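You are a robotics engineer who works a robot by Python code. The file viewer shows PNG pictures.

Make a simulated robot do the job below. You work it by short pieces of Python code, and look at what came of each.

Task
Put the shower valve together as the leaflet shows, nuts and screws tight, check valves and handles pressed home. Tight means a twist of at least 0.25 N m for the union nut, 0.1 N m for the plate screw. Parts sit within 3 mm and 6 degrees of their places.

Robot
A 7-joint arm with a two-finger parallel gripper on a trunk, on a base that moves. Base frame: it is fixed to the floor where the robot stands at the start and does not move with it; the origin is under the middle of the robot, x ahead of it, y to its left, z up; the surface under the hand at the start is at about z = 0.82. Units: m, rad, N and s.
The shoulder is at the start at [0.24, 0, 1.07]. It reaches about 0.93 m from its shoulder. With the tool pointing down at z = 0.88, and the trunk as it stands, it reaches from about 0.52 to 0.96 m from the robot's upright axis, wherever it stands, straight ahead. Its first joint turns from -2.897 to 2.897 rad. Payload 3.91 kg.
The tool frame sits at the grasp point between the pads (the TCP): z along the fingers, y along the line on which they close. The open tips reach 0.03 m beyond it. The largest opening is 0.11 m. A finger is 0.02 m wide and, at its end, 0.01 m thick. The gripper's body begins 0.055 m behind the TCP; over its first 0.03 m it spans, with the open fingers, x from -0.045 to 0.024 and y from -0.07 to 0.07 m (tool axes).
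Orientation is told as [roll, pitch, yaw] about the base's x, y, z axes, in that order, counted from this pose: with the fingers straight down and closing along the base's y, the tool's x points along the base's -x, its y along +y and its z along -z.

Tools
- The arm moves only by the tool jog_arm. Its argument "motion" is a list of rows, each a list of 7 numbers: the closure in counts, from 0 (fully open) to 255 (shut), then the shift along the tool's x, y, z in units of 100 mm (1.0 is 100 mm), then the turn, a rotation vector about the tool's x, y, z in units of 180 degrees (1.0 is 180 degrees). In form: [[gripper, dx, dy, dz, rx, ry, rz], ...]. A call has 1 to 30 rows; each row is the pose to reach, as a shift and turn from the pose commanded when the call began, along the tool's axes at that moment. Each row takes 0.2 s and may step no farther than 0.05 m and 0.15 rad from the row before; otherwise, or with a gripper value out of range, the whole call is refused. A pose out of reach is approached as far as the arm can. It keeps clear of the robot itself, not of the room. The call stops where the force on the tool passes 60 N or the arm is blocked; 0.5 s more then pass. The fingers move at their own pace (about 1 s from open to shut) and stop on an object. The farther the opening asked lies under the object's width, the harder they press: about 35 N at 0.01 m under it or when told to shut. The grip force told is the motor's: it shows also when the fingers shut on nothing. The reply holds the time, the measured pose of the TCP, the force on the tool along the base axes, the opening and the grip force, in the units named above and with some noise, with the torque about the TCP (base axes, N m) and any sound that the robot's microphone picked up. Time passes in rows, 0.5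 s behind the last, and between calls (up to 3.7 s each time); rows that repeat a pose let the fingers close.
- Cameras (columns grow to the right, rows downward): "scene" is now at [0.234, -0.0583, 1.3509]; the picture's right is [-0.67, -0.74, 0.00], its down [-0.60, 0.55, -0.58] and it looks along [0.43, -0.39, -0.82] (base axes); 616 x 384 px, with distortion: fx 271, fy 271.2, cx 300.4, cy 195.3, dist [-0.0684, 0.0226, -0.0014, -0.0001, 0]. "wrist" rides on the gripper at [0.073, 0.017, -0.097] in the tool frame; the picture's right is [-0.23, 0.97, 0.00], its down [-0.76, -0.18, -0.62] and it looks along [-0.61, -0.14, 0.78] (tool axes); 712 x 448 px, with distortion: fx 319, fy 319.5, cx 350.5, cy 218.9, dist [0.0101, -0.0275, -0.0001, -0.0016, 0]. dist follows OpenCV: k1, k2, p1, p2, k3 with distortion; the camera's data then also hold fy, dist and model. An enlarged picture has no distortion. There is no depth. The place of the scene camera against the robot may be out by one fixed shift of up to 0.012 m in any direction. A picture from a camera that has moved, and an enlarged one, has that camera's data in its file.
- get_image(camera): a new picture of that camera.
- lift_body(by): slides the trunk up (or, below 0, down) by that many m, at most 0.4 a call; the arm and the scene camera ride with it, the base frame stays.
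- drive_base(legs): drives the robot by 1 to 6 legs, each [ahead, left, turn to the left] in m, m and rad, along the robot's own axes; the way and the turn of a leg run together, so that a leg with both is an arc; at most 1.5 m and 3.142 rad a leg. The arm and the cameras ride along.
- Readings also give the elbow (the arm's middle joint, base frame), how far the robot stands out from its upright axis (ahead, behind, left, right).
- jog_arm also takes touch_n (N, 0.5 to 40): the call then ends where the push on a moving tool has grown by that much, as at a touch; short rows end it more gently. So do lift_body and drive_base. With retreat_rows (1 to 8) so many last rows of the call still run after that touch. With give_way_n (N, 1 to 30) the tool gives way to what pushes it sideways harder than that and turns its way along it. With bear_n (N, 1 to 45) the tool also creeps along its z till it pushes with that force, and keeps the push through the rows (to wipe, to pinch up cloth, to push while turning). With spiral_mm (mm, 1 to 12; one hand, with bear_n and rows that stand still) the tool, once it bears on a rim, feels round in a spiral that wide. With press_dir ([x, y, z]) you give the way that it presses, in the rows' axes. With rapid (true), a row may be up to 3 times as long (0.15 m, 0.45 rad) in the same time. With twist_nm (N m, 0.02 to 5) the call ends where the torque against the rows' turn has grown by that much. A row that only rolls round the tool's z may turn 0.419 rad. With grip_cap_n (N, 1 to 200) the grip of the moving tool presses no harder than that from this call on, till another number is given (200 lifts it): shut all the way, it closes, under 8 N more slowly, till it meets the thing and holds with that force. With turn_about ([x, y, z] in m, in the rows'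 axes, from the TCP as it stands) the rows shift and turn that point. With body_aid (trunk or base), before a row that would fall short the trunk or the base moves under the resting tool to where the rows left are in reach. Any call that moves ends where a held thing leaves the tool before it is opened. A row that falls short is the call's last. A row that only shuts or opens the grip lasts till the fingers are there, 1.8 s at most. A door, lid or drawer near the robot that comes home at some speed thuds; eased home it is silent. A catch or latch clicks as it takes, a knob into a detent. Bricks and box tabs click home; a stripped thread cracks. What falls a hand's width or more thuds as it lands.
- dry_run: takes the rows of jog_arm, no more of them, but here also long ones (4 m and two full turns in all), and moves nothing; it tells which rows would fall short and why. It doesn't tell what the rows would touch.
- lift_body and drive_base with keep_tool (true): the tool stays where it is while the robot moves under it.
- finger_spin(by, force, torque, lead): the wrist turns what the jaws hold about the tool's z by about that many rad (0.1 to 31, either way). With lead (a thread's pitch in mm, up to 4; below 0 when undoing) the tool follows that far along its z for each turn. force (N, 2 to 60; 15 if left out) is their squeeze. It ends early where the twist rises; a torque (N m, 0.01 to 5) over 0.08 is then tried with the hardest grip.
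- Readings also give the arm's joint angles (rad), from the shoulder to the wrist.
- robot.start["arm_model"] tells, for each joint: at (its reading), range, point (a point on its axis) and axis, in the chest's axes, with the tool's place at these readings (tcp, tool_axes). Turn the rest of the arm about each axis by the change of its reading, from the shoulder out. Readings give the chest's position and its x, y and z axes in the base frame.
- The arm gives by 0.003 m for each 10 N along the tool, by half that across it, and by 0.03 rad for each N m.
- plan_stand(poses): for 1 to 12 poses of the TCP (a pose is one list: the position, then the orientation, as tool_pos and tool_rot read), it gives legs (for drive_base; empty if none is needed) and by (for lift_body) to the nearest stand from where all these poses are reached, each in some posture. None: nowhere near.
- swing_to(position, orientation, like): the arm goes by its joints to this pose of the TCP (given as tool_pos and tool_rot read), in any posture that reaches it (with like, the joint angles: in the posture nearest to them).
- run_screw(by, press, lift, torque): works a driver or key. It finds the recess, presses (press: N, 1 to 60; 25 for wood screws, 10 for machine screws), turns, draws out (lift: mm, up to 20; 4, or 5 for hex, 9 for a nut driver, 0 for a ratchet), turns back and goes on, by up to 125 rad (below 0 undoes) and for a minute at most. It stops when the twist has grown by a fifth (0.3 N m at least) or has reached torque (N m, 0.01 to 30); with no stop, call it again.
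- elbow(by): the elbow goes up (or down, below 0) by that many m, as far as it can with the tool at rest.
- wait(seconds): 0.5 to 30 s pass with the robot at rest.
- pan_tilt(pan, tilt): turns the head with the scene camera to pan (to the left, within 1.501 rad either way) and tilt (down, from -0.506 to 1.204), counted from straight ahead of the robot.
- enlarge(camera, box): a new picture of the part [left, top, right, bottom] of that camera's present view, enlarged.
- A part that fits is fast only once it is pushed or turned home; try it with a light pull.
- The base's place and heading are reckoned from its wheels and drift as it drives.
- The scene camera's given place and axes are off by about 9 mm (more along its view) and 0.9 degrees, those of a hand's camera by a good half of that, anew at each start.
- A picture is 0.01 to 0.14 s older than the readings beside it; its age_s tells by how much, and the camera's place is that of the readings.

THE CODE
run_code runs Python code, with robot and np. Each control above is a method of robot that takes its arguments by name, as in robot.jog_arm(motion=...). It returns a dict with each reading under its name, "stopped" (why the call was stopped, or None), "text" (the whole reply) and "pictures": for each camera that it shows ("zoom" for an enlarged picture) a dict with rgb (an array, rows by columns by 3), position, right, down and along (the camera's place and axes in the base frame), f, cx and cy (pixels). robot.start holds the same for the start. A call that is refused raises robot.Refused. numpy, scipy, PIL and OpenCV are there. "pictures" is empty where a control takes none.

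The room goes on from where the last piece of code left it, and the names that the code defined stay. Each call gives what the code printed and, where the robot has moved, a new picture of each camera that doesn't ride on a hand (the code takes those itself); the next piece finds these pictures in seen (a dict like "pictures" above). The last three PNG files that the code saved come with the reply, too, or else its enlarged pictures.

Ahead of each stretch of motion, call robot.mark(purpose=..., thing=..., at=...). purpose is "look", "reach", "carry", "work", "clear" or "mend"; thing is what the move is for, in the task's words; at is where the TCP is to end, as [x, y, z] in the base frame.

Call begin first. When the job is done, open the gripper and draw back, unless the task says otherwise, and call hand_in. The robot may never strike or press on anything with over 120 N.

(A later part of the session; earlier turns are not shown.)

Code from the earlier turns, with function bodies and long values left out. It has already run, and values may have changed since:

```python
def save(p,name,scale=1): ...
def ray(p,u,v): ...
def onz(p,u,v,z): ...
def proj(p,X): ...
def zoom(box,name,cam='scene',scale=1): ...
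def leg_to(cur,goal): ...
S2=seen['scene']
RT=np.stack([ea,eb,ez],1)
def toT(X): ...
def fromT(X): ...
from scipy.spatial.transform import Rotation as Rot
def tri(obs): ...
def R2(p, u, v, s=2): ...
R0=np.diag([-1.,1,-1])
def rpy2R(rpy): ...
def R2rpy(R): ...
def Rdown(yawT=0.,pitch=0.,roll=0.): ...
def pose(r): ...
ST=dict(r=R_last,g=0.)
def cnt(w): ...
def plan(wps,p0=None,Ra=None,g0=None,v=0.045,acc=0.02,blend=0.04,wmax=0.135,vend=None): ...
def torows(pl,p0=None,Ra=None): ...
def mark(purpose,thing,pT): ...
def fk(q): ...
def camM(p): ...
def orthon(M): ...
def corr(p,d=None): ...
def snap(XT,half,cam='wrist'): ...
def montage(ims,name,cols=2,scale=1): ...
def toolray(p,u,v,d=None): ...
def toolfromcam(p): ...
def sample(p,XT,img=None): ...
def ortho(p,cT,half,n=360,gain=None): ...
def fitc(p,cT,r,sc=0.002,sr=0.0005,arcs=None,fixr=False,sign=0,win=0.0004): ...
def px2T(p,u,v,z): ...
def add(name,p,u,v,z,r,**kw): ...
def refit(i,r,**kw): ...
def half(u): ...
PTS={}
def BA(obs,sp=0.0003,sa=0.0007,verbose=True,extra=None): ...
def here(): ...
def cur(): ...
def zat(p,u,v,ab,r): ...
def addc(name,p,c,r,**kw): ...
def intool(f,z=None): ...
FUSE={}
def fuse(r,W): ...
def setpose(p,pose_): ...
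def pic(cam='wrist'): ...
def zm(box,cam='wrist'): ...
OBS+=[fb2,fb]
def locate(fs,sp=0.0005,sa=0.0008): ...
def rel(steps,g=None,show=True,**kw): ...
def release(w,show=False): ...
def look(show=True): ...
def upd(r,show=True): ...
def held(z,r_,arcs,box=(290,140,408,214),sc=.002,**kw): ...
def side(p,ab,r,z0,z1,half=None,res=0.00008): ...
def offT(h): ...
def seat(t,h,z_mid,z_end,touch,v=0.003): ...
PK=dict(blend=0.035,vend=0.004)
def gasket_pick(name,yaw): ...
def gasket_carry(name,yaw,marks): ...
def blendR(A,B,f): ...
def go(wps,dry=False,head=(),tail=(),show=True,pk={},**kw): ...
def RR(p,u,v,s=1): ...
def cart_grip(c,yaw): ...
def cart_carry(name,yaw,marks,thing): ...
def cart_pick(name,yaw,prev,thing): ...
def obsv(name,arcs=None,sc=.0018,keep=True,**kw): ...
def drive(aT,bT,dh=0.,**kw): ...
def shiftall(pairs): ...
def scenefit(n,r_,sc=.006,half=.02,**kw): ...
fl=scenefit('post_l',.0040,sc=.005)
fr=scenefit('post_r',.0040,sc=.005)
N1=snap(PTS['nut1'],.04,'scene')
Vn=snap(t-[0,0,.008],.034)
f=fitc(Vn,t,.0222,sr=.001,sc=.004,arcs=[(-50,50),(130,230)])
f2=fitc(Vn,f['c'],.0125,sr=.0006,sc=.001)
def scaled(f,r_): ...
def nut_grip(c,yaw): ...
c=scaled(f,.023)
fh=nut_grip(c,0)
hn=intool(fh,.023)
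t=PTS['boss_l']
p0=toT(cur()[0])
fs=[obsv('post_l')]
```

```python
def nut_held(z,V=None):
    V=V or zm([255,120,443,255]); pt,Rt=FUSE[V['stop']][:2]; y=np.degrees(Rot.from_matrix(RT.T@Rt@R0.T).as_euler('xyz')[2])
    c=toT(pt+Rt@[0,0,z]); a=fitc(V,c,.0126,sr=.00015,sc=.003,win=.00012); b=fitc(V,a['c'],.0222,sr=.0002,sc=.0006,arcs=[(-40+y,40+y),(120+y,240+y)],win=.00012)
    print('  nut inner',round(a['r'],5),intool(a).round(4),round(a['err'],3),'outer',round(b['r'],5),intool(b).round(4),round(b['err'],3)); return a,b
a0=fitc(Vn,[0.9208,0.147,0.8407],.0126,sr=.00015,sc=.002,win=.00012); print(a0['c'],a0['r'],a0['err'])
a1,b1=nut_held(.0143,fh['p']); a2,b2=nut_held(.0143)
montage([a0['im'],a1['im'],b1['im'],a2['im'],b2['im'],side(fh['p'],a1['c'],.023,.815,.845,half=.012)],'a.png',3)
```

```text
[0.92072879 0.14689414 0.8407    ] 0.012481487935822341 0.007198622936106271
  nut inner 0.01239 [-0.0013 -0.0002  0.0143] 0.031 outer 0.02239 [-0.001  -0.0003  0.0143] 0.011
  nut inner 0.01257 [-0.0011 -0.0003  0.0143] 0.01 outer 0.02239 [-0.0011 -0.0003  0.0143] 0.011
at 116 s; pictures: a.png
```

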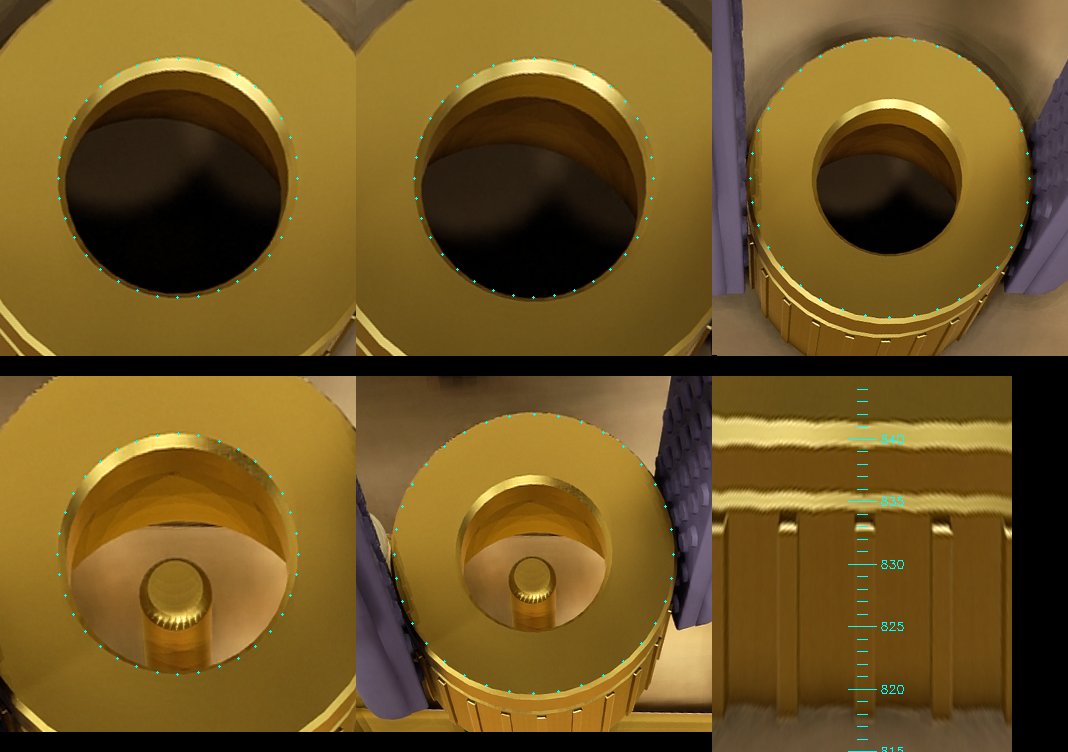

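```python
hn=np.array([-0.0007,-0.0002,0.0136]); print('nut - boss',(toT(cur()[0])+offT(hn)-t).round(4))
r=seat(t+[-0.0001,-0.0003,0],hn,0.945,0.908,4,v=0.005)
fs=[obsv('post_l',keep=False)]; locate(fs)
print('nut - boss',(toT(cur()[0])+offT(hn)-t).round(4))
pic('scene'); save(zm([255,110,443,255]),'a.png',2); save(snap(t+[0,0,.01],.04,'scene'),'b.png',2)
```

```text
nut - boss [ 0.0004 -0.0011  0.0625]
t 119.0 F [ 1.1 -0.5 -1.1] M [-0.01 -0.05  0.  ] w 0.0455 gf 35.1 q [-0.831, 1.803, 1.466, 2.484, 1.344, 1.449, 1.185]
   > stopped in row 10: the force on the tool changed by as much as was asked; the commanded pose now lies on the row's line, as far along as the tool got
  fused [0.4906 0.0575 0.919 ] [-0.0007  0.0032  0.3004]
post_l d(mm) [-0.18  0.2   0.  ] r 4.05 err 0.018
  located [0.4908 0.0573 0.919 ] shift mm [ 0.16 -0.2   0.01] cost 0.3
nut - boss [0.0009 0.0004 0.0213]
at 119 s; pictures: scene, a.png, b.png
```

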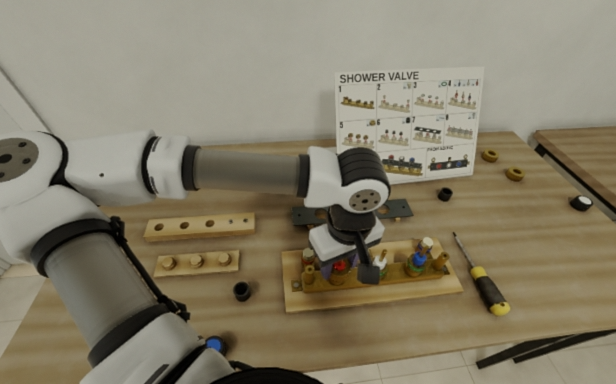

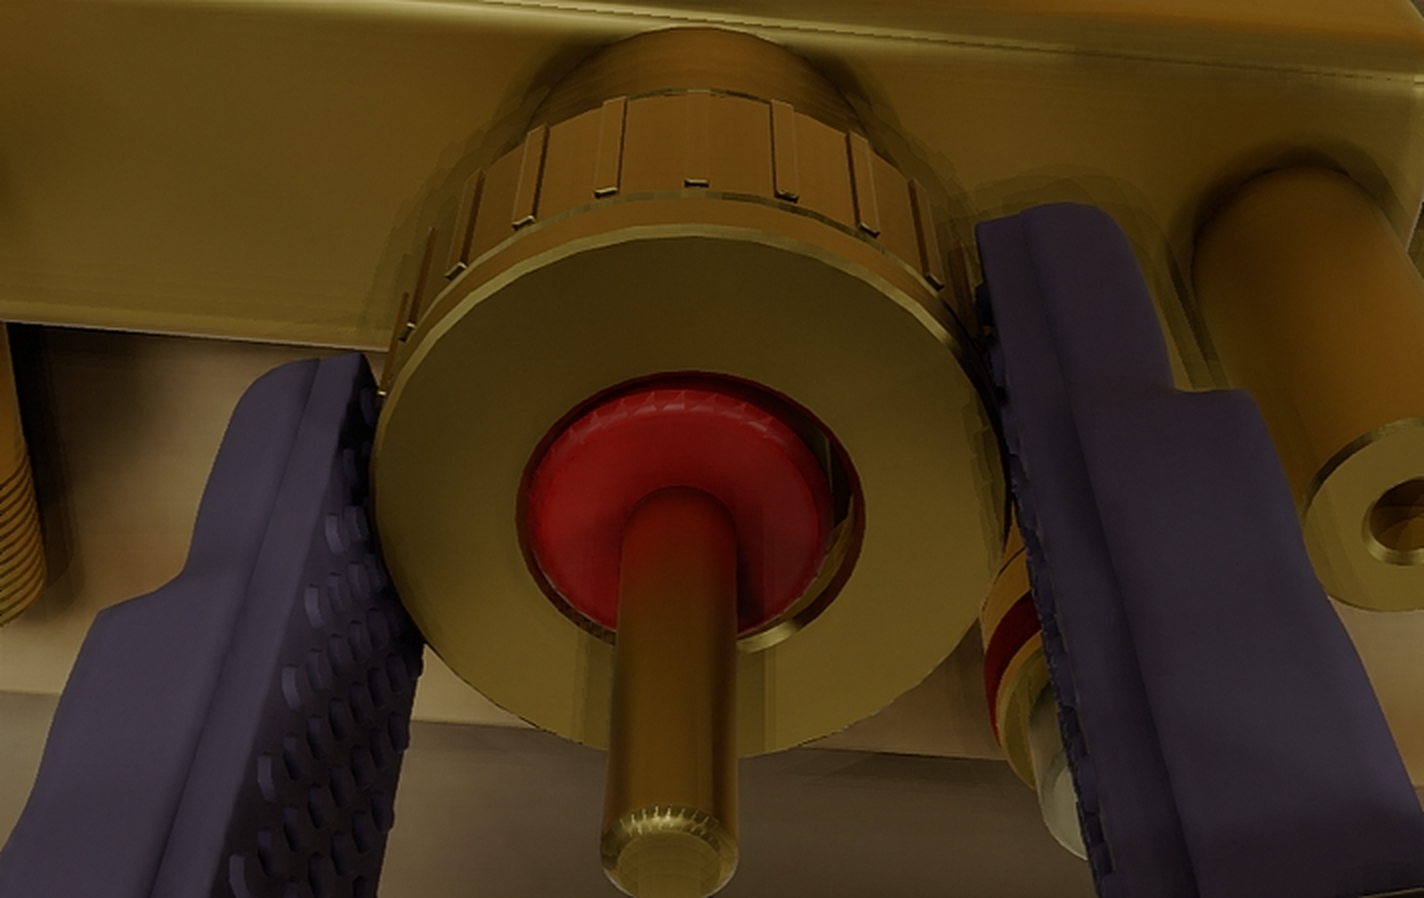

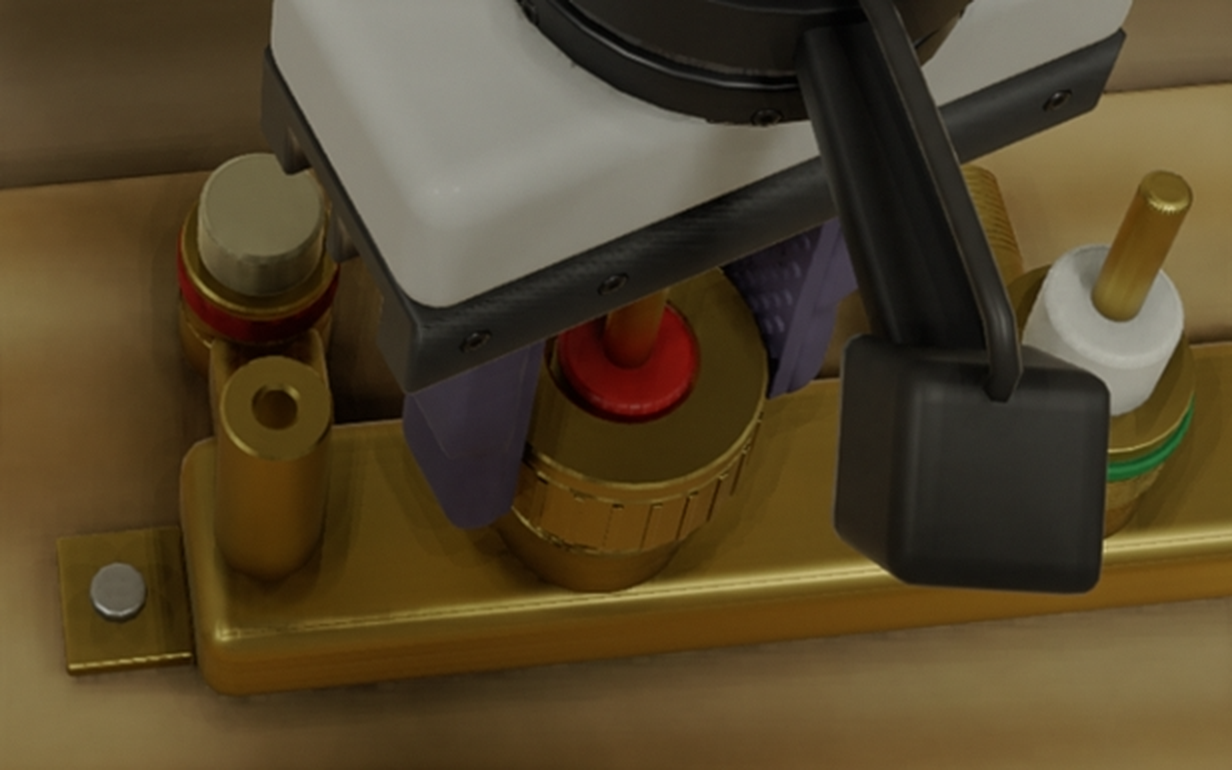

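```python
r=seat(t+[0.0002,0.0001,0],hn,0.9186,0.908,6,v=0.002)
fs=[obsv('post_l',keep=False)]; locate(fs)
print('nut - boss',(toT(cur()[0])+offT(hn)-t).round(4))
pic('scene'); save(zm([255,110,443,255]),'a.png',2)
```

```text
t 120.9 F [0.2 1.4 0.4] M [ 0.06 -0.03  0.01] w 0.0455 gf 35.2 q [-0.824, 1.798, 1.487, 2.487, 1.363, 1.44, 1.18]
   > stopped in row 7: the force on the tool changed by as much as was asked; the commanded pose now lies on the row's line, as far along as the tool got
  fused [0.4904 0.0566 0.9127] [0.0009 0.0036 0.2999]
post_l d(mm) [ 0.17 -0.3   0.  ] r 4.05 err 0.02
  located [0.4902 0.0569 0.9127] shift mm [-0.18  0.27  0.02] cost 0.4
nut - boss [0.0003 0.     0.015 ]
at 121 s; pictures: scene, a.png
```

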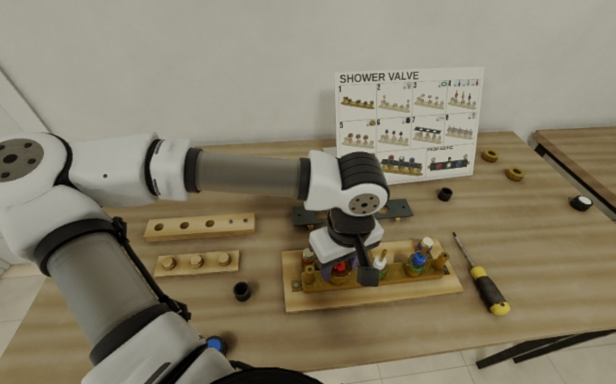

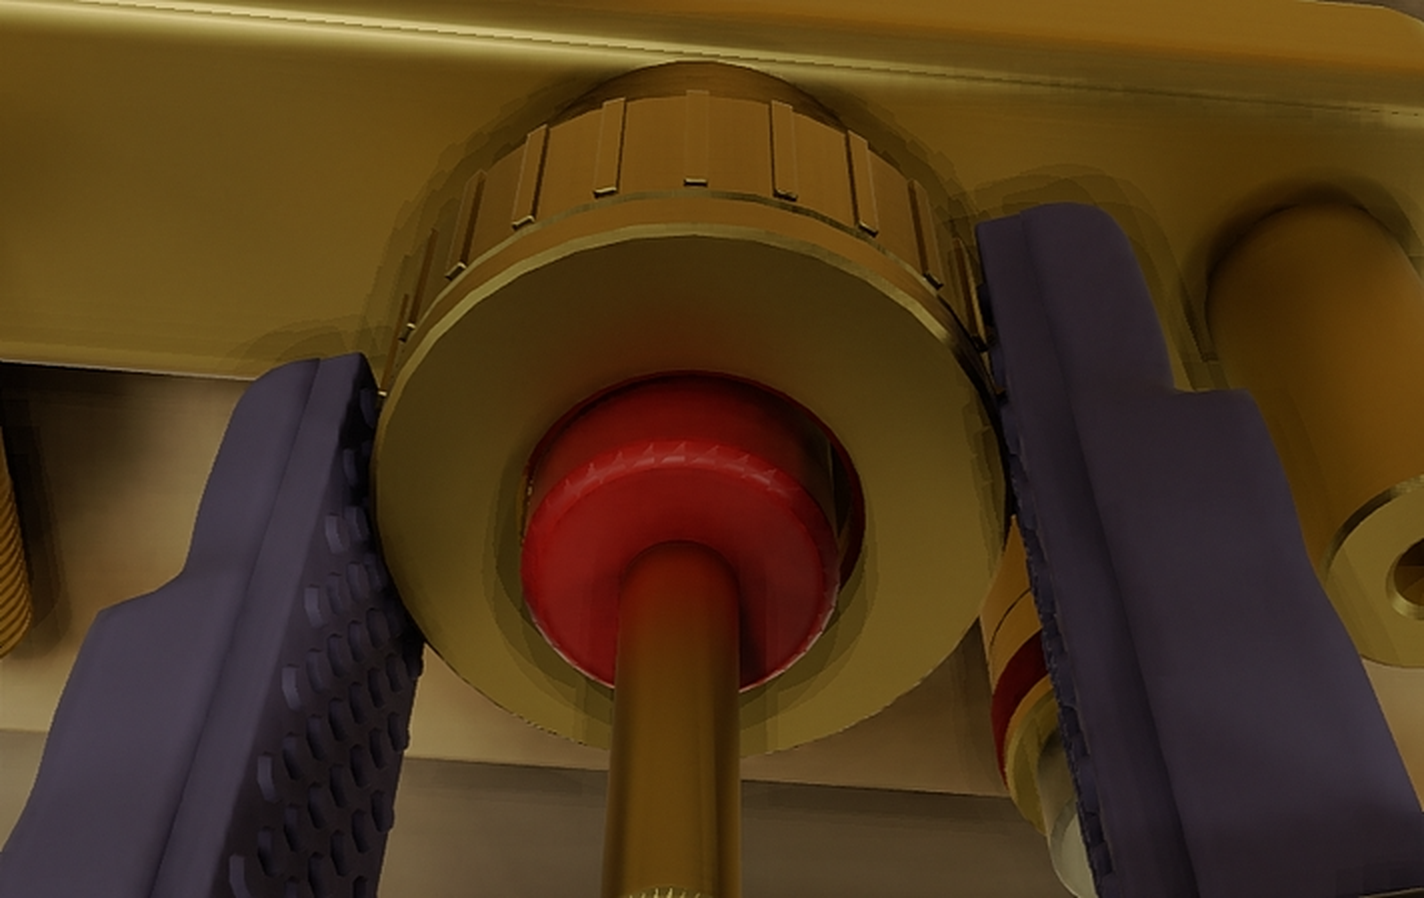

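```python
mark('work','union nut',toT(cur()[0])-[0,0,.004])
r=robot.finger_spin(by=28,force=15,torque=0.4,lead=1.5); upd(r); look(); ST['Rc']=cur()[1]
print(r['text'])
save(ST['wrist'],'a.png',2)
```

```text
t 182.9 F [-0.3 -0.8  0.3] M [0.01 0.02 0.01] w 0.0699 gf 0.1 q [-0.813, 1.698, 1.47, 2.491, 1.415, 1.529, 2.557]
   > mean force: [-0.13, 0.08, 0.07]
   > fingers rolled: 17.104
   > strokes: 6
  fused [0.4904 0.0562 0.9091] [-3.000e-04 -1.600e-03 -1.099e+00]
clock: 182.9
tool_pos: [0.4296, -0.2436, 0.91]
tool_rot: [-0.001, -0.001, -1.727]
contact_force: [-0.7, -0.5, 0.3]
mean force: [-0.13, 0.08, 0.07]
torque: [0.02, 0.01, 0.01]
gripper_width: 0.0699
finger_force: 0.1
joint angles: [-0.813, 1.698, 1.47, 2.491, 1.415, 1.529, 2.557]
elbow: [0.6467, 0.0433, 1.1234]
trunk travel left (down, up): [-0.589, 0.094]
robot x, y, heading: [0.0989, 0.1589, -0.632]
stands out: [0.584, 0.34, 0.34, 0.34]
chest position: [0.2094, 0.0759, 1.073]
chest axes: [[0.806, -0.592, 0.0], [0.592, 0.806, 0.0], [0.0, 0.0, 1.0]]
head pan, tilt: [-0.099, 0.819]
fingers rolled: 17.104
strokes: 6
at 183 s; pictures: scene, a.png
```

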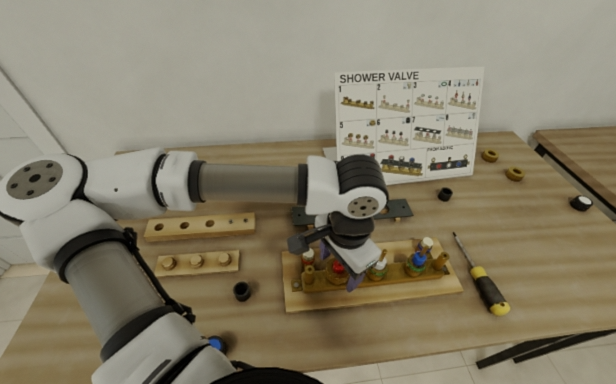

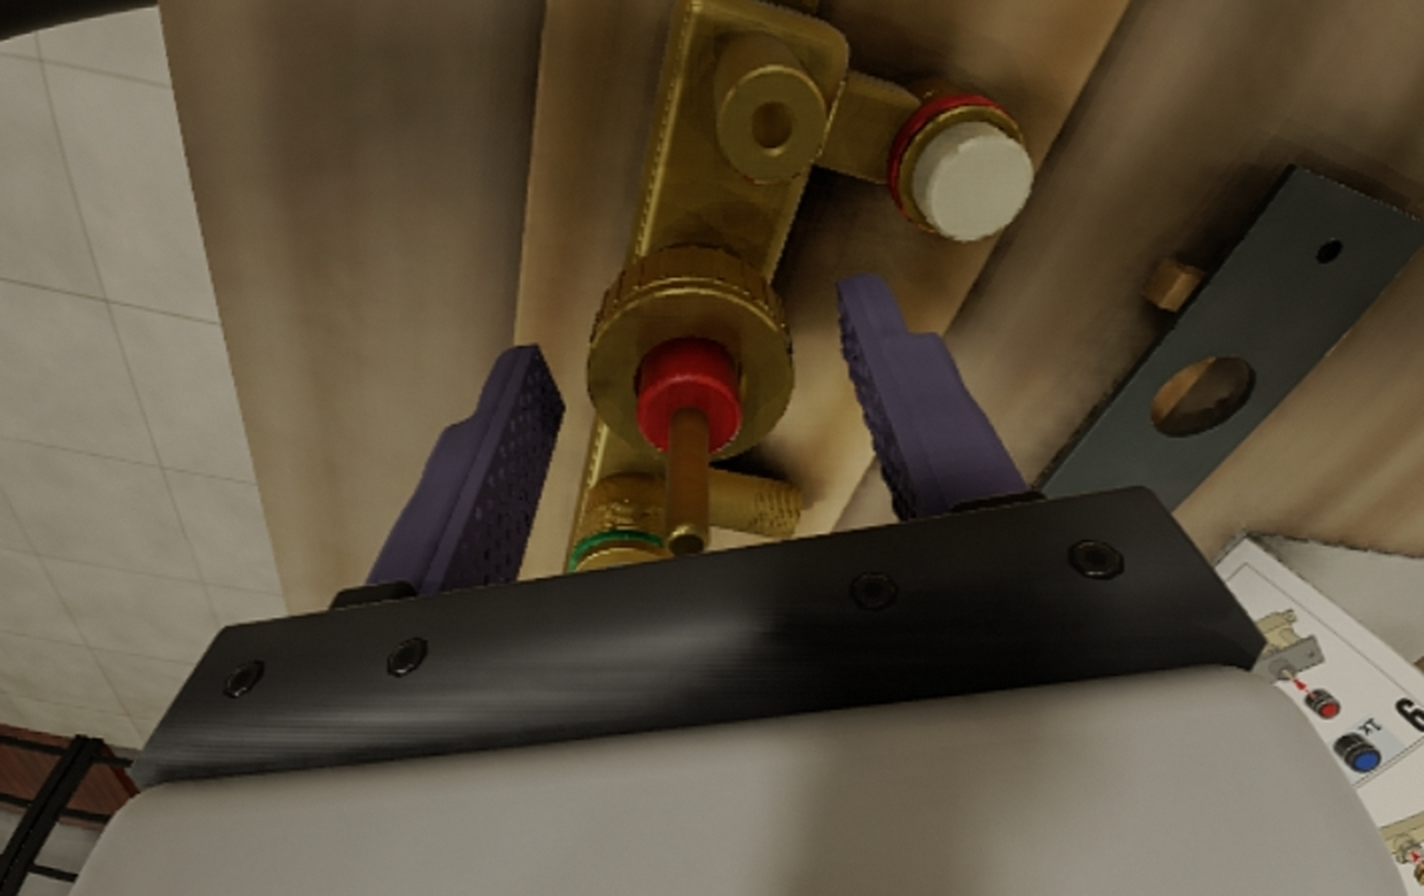

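```python
print({k:v for k,v in r.items() if k not in('text','pictures')})
fs=[obsv('post_l',keep=False)]; locate(fs)
a,b=nut_held(.0145); print(scaled(b,.0223),PTS['boss_l'])
pic('scene'); sp=snap(t+[0,0,.01],.04,'scene')
montage([b['im'],side(b['p'],PTS['boss_l'],.023,.865,.905,half=.012),side(b['p'],PTS['boss_l'],.011,.885,.915,half=.012)],'a.png',3); save(sp,'b.png',2)
```

```text
{'stopped': None, 'clock': 182.9, 'tool_pos': [0.4296, -0.2436, 0.91], 'tool_rot': [-0.001, -0.001, -1.727], 'contact_force': [-0.7, -0.5, 0.3], 'mean force': [-0.13, 0.08, 0.07], 'torque': [0.02, 0.01, 0.01], 'gripper_width': 0.0699, 'finger_force': 0.1, 'joint angles': [-0.813, 1.698, 1.47, 2.491, 1.415, 1.529, 2.557], 'elbow': [0.6467, 0.0433, 1.1234], 'trunk travel left (down, up)': [-0.589, 0.094], 'robot x, y, heading': [0.0989, 0.1589, -0.632], 'stands out': [0.584, 0.34, 0.34, 0.34], 'chest position': [0.2094, 0.0759, 1.073], 'chest axes': [[0.806, -0.592, 0.0], [0.592, 0.806, 0.0], [0.0, 0.0, 1.0]], 'head pan, tilt': [-0.099, 0.819], 'fingers rolled': 17.104, 'strokes': 6}
post_l d(mm) [-0.35 -0.63  0.  ] r 4.09 err 0.007
  located [0.4908 0.0568 0.909 ] shift mm [ 0.34  0.58 -0.06] cost 1.8
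  nut inner 0.01256 [-0.0005 -0.0003  0.0145] 0.01 outer 0.02235 [-0.0003 -0.0002  0.0145] 0.015
[0.49031357 0.05594633 0.89483909] [0.49061574 0.05686322 0.8840889 ]
at 183 s; pictures: a.png, b.png
```

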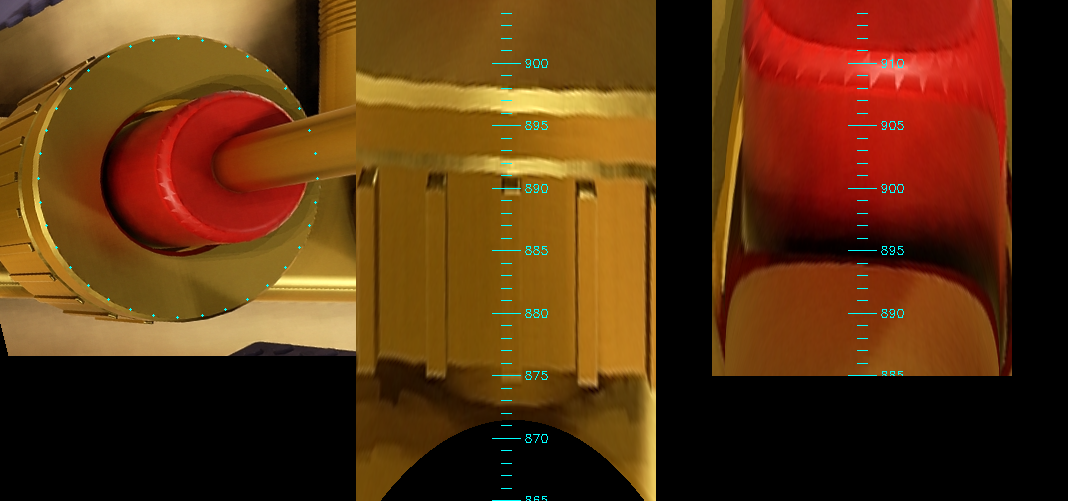

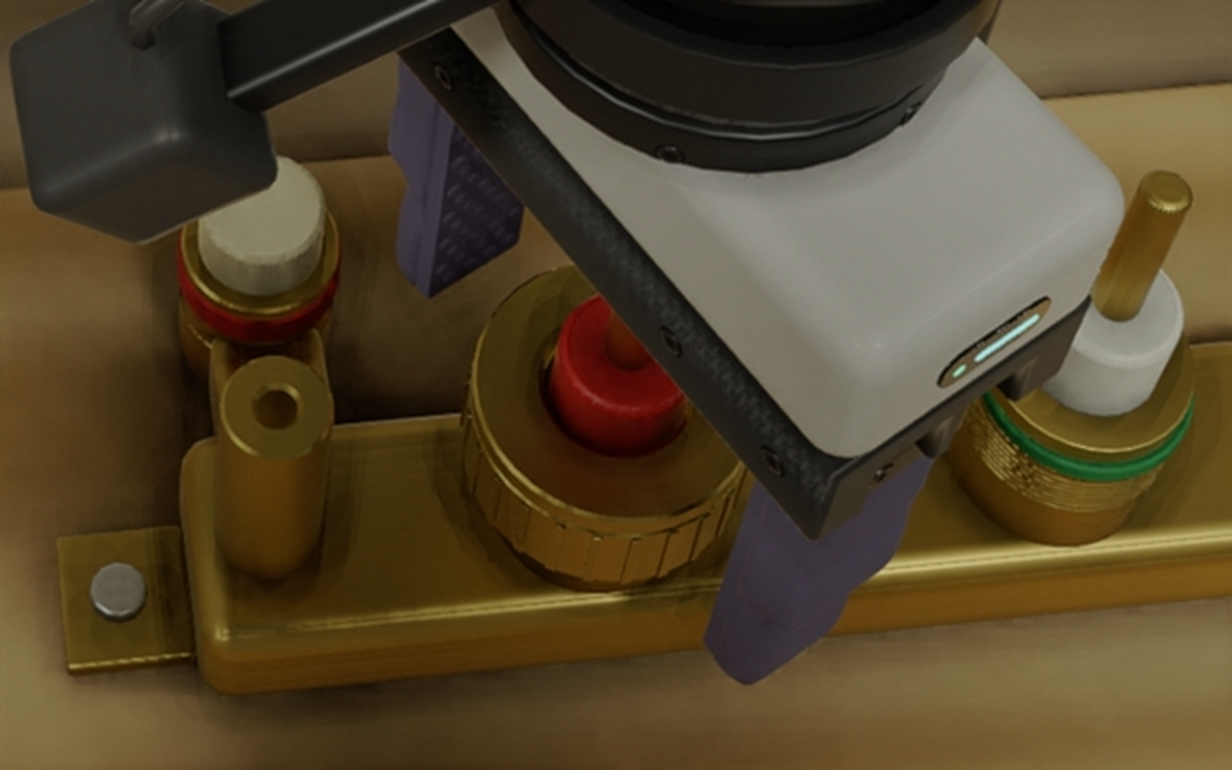

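```python
r=robot.finger_spin(by=12,force=15,torque=0.4,lead=1.5); upd(r); look(); ST['Rc']=cur()[1]
print('stopped:',r['stopped'])
a,b=nut_held(.0145); print(scaled(b,.0223))
save(ST['wrist'],'a.png',2)
```

```text
t 236.9 F [ 0.1  0.3 -0.5] M [-0.03  0.02  0.  ] w 0.0699 gf 0.1 q [-0.817, 1.747, 1.487, 2.487, 1.395, 1.482, 2.002]
   > mean force: [0.56, 0.38, -0.02]
   > fingers rolled: 12.008
   > strokes: 5
  fused [0.4906 0.0561 0.9087] [-4.000e-04  2.900e-03 -5.343e-01]
stopped: None
  nut inner 0.01243 [0.     0.     0.0145] 0.012 outer 0.02231 [0.     0.     0.0145] 0.014
[0.4905084  0.05611275 0.89426407]
at 237 s; pictures: scene, a.png
```

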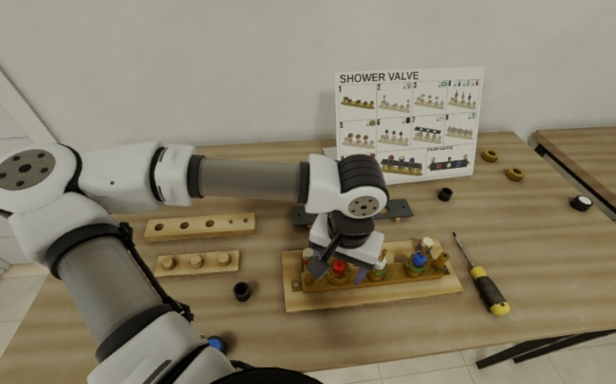

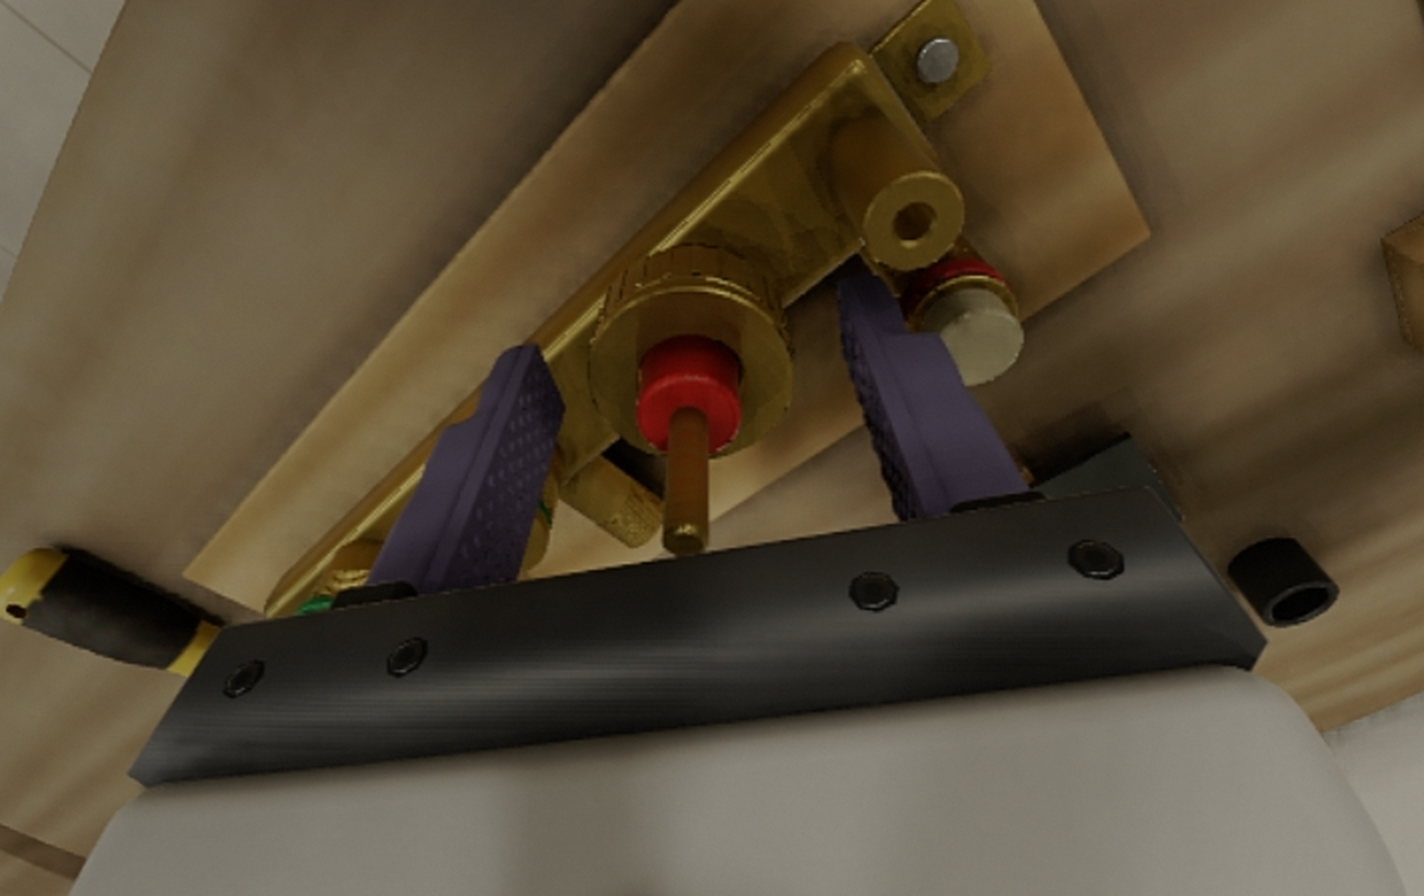

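```python
def turn(total,step,g=255,pre=(),**kw):
    n=int(round(abs(total)/step)); rows=[[float(x),0,0,0,0,0,0] for x in pre]+[[float(g),0,0,0,0,0,float(total*(k+1)/n/np.pi)] for k in range(n)]
    r=robot.jog_arm(motion=rows,**kw); ST['g']=g; upd(r); look(); ST['Rc']=cur()[1]; return r
ST['g']=cnt(0.07)
r=rel([(0,0,0,255)])
r=turn(0.7,0.025,twist_nm=0.4)
save(zm([255,110,443,255]),'a.png',2)
```

```text
t 238.7 F [-0.7  1.  -0.5] M [ 0.05  0.04 -0.05] w 0.0457 gf 34.9 q [-0.817, 1.749, 1.487, 2.487, 1.395, 1.482, 2.002]
   > mean force: [0.48, 0.17, 0.06]
  fused [0.4907 0.0563 0.9088] [ 0.0012  0.0028 -0.5343]
t 241.9 F [0.4 1.2 0. ] M [-0.03  0.06 -0.26] w 0.0449 gf 31.5 q [-0.813, 1.731, 1.482, 2.487, 1.401, 1.497, 2.208]
   > stopped in row 10: the torque grew by the amount asked; the commanded pose is now the measured one
  fused [0.4907 0.0557 0.9087] [-6.000e-04  1.400e-03 -7.444e-01]
at 242 s; pictures: scene, a.png
```

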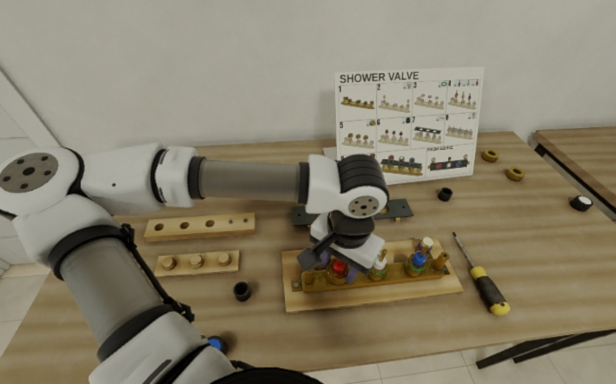

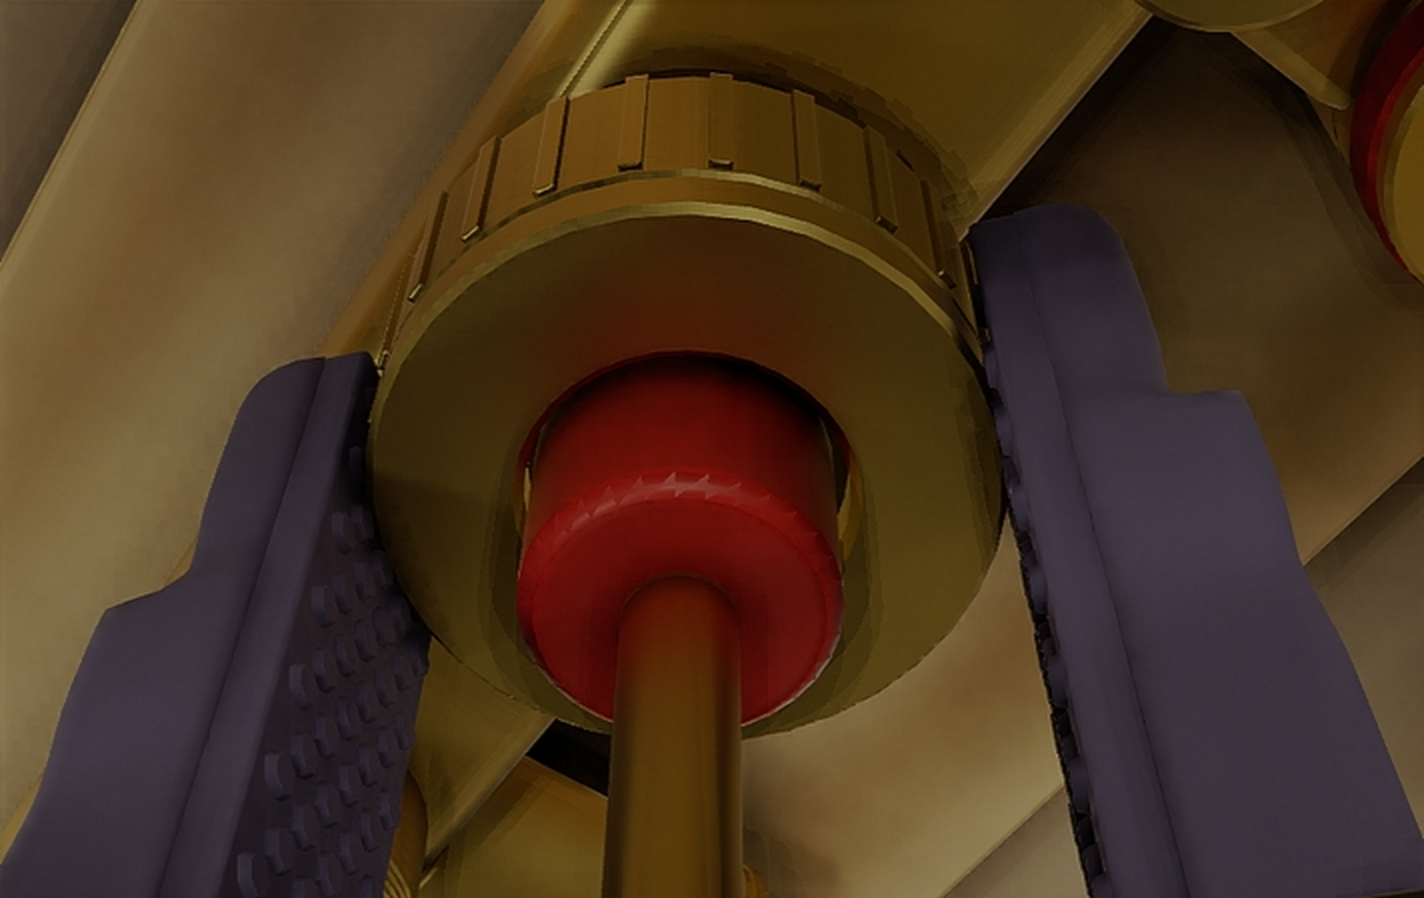

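```python
p0=toT(cur()[0])
mark('clear','union nut',[p0[0],p0[1],1.005]); release(0.062)
ST['Rc']=cur()[1]
go([([p0[0],p0[1],0.95],Rdown(-0.6)),([p0[0]+.01,p0[1],1.01],Rdown(-0.1),cnt(0.066))],pk=dict(vend=0.02))
mark('reach','union nut',[0.852,-0.537,0.854])
r=drive(-0.019,-0.25)
save(ST['wrist'],'a.png',2)
```

```text
> mean force: [0.03, -0.08, 0.05]
t 244.5 F [-1.1 -0.8  0.2] M [0.04 0.03 0.01] w 0.0659 gf 0.1 q [-0.86, 1.913, 1.223, 2.372, 1.091, 1.555, 1.672]
  fused [0.5008 0.056  1.0103] [ 0.0015 -0.0036 -0.1026]
leg [-0.005 -0.437  0.002]
t 248.5 F [-1.  -0.2  0.7] M [0.   0.01 0.03] w 0.0659 gf 0.1 q [-0.862, 1.911, 1.223, 2.372, 1.091, 1.555, 1.676]
  fused [ 0.4973 -0.3756  1.0105] [ 0.0002 -0.0019 -0.0998]
base T [-0.0198 -0.2496  0.    ] heading -0.001
at 248 s; pictures: scene, a.png
```

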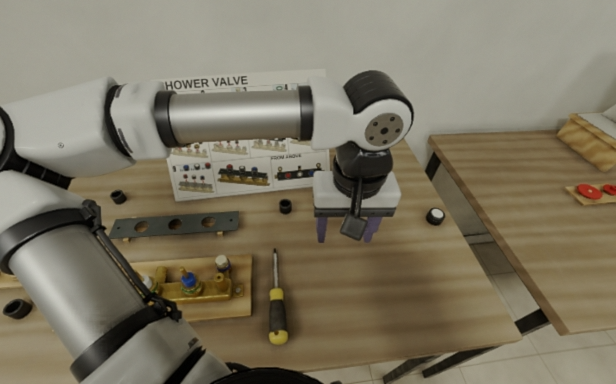

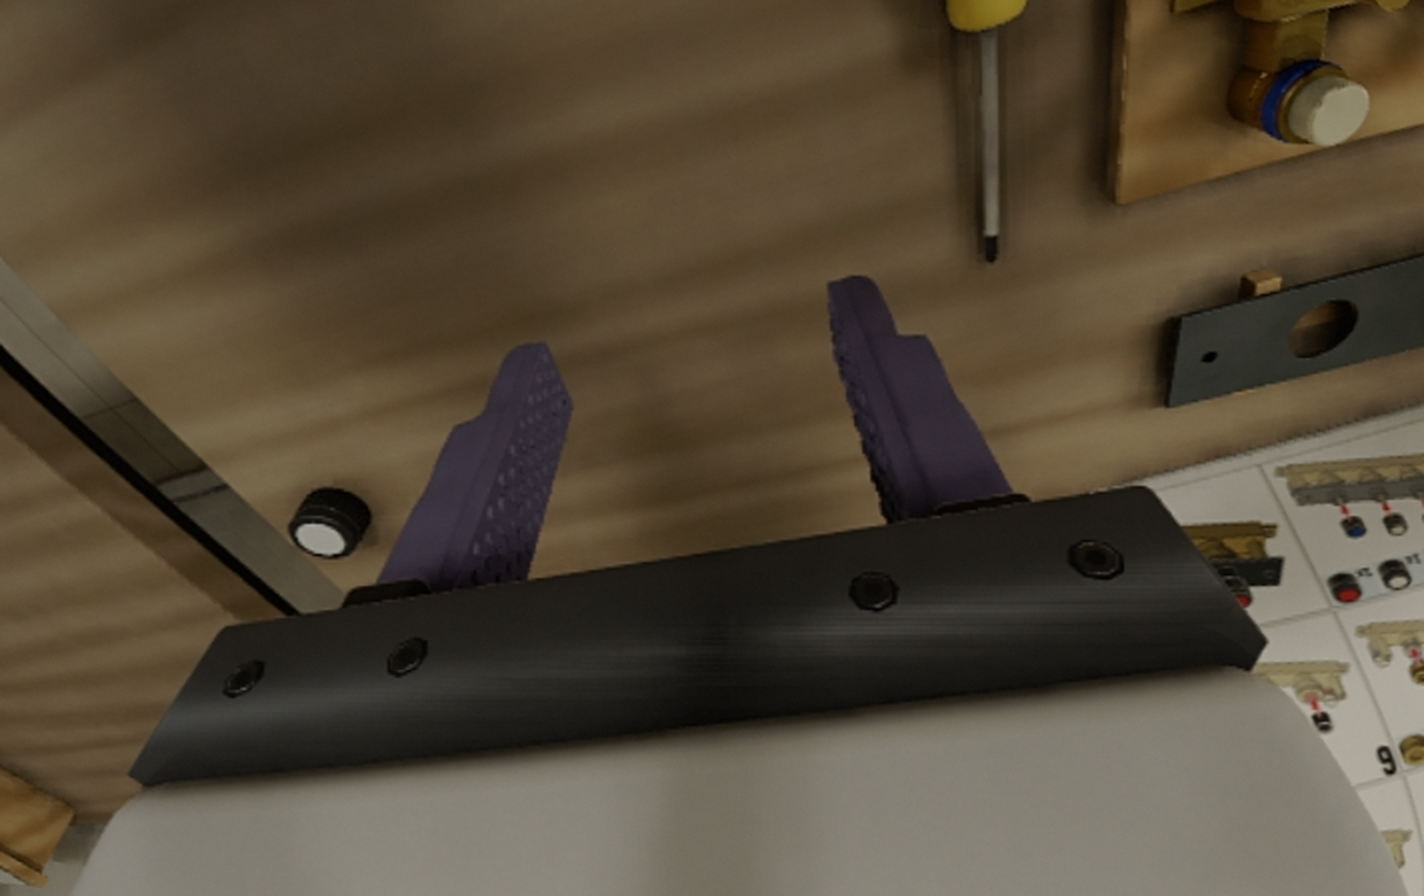

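```python
S4=pic('scene')
fr=scenefit('post_r',.00395,sc=.009)
D1=zm([225,240,335,350],'scene'); save(D1,'b.png',2)
P1=zm([100,195,250,260],'scene'); SL3=snap(PTS['sl3'],.03,'scene')
Vtip=zm([440,70,558,144]); Vpr=zm([570,130,712,219]); Vw=zm([110,225,228,299])
Lf=zm([290,55,400,200],'scene')
montage([fr['im'],SL3,P1,Lf],'a.png',2)
X,e=tri([RR(S4,325,69),RR(S2,417,55)]); print('leaflet top r',toT(X).round(3),e)
```

```text
post_r [ 0.4895 -0.1538  0.8992] [1.46 4.45 0.  ] 0.00399 0.011
leaflet top r [ 0.904 -0.409  1.092] [np.float64(0.00037057905067916904), np.float64(0.00037057905067908284)]
at 248 s; pictures: b.png, a.png
```

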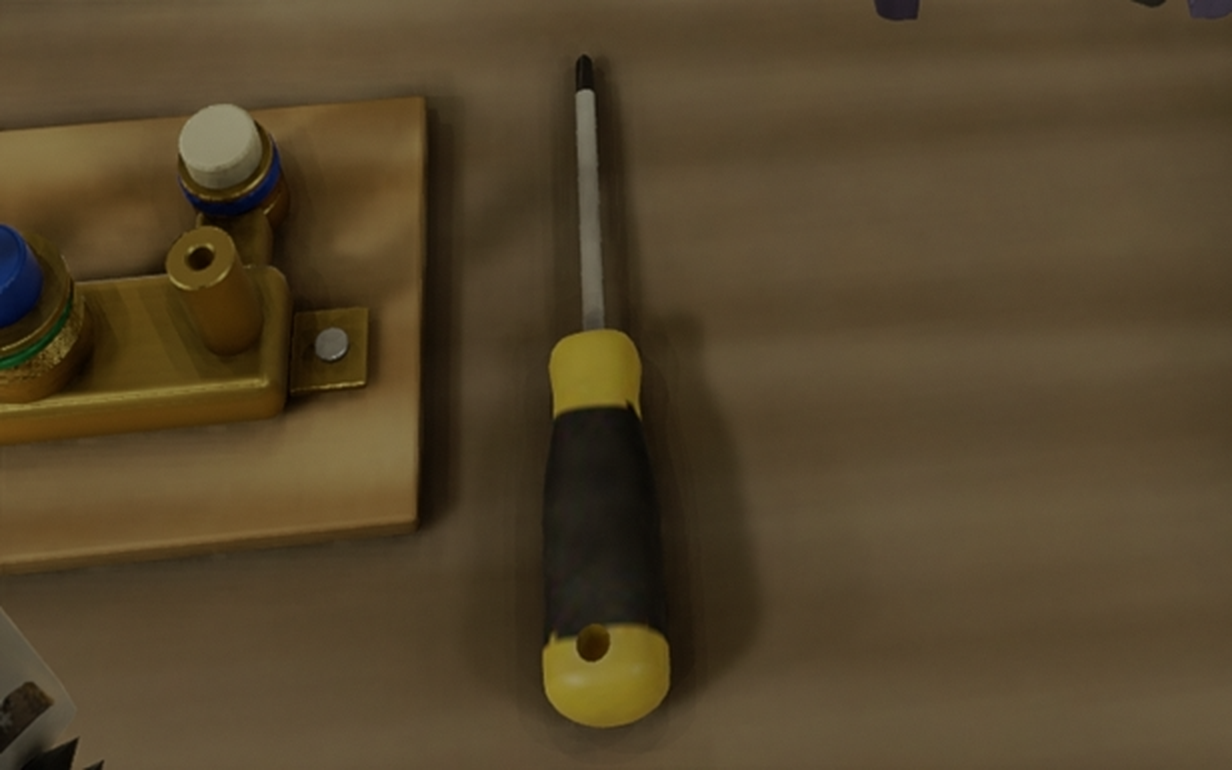

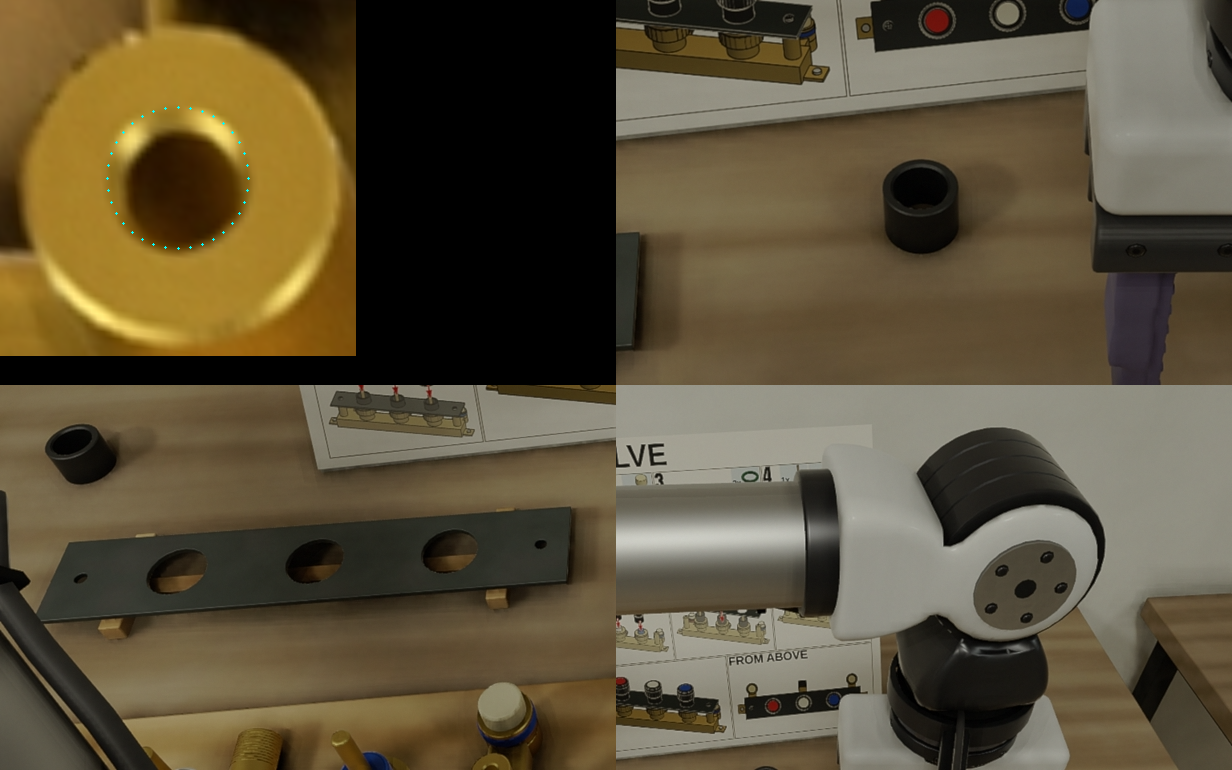

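```python
shiftall([('post_r',fr['c'])])
def at_z(P,z,cam=np.array([0.173,0.011,1.364])):  # a scene estimate moved along its ray to another height
    return cam+(P-cam)*(z-cam[2])/(P[2]-cam[2])
for k in ('nut2','nut3'): PTS[k]=at_z(PTS[k],0.8399); print(k,PTS[k].round(4))
t=PTS['nut2']
mark('reach','union nut',[t[0],t[1],0.854])
wp=[([t[0]-.12,t[1]-.005,0.97],Rdown(0),cnt(.064)),([t[0],t[1],0.93],),([t[0],t[1],0.880],)]
go(wp,dry=True,pk=dict(blend=0.04,vend=0.004))
go(wp,pk=dict(blend=0.04,vend=0.004))
def nut_find(t,yaw=0):
    Vn=snap(t-[0,0,.008],.034); c=np.array([t[0],t[1],0.8407]); y=np.degrees(yaw)
    f=fitc(Vn,c,.0226,sr=.0005,sc=.007,arcs=[(-50+y,50+y),(130+y,230+y)])
    a=fitc(Vn,f['c'],.0125,sr=.00012,sc=.0012,win=.00012); b=fitc(Vn,a['c'],.0223,sr=.00015,sc=.0006,arcs=[(-40+y,40+y),(120+y,240+y)],win=.00012)
    print(' nut',a['c'].round(4),round(a['r'],5),b['c'].round(4),round(b['r'],5),round(b['err'],3)); return a,b
a,b=nut_find(t); save(ST['wrist'],'a.png',2); montage([a['im'],b['im']],'b.png')
```

```text
drift mm [1.46 4.45] turn 0.0 rest [array([0., 0.])]
nut2 [ 0.8509 -0.5311  0.8399]
nut3 [ 0.761  -0.5578  0.8399]
13 every row is in reach
t 251.5 F [-0.2 -0.   0.4] M [0.02 0.01 0.01] w 0.0636 gf 0.0 q [0.024, 1.648, 1.71, 0.799, 1.417, 1.522, 2.327]
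  fused [ 0.8512 -0.5312  0.8808] [-0.0022 -0.0014 -0.0003]
 nut [ 0.8502 -0.5275  0.8407] 0.01255 [ 0.8502 -0.5275  0.8407] 0.02248 0.011
at 251 s; pictures: scene, a.png, b.png
```

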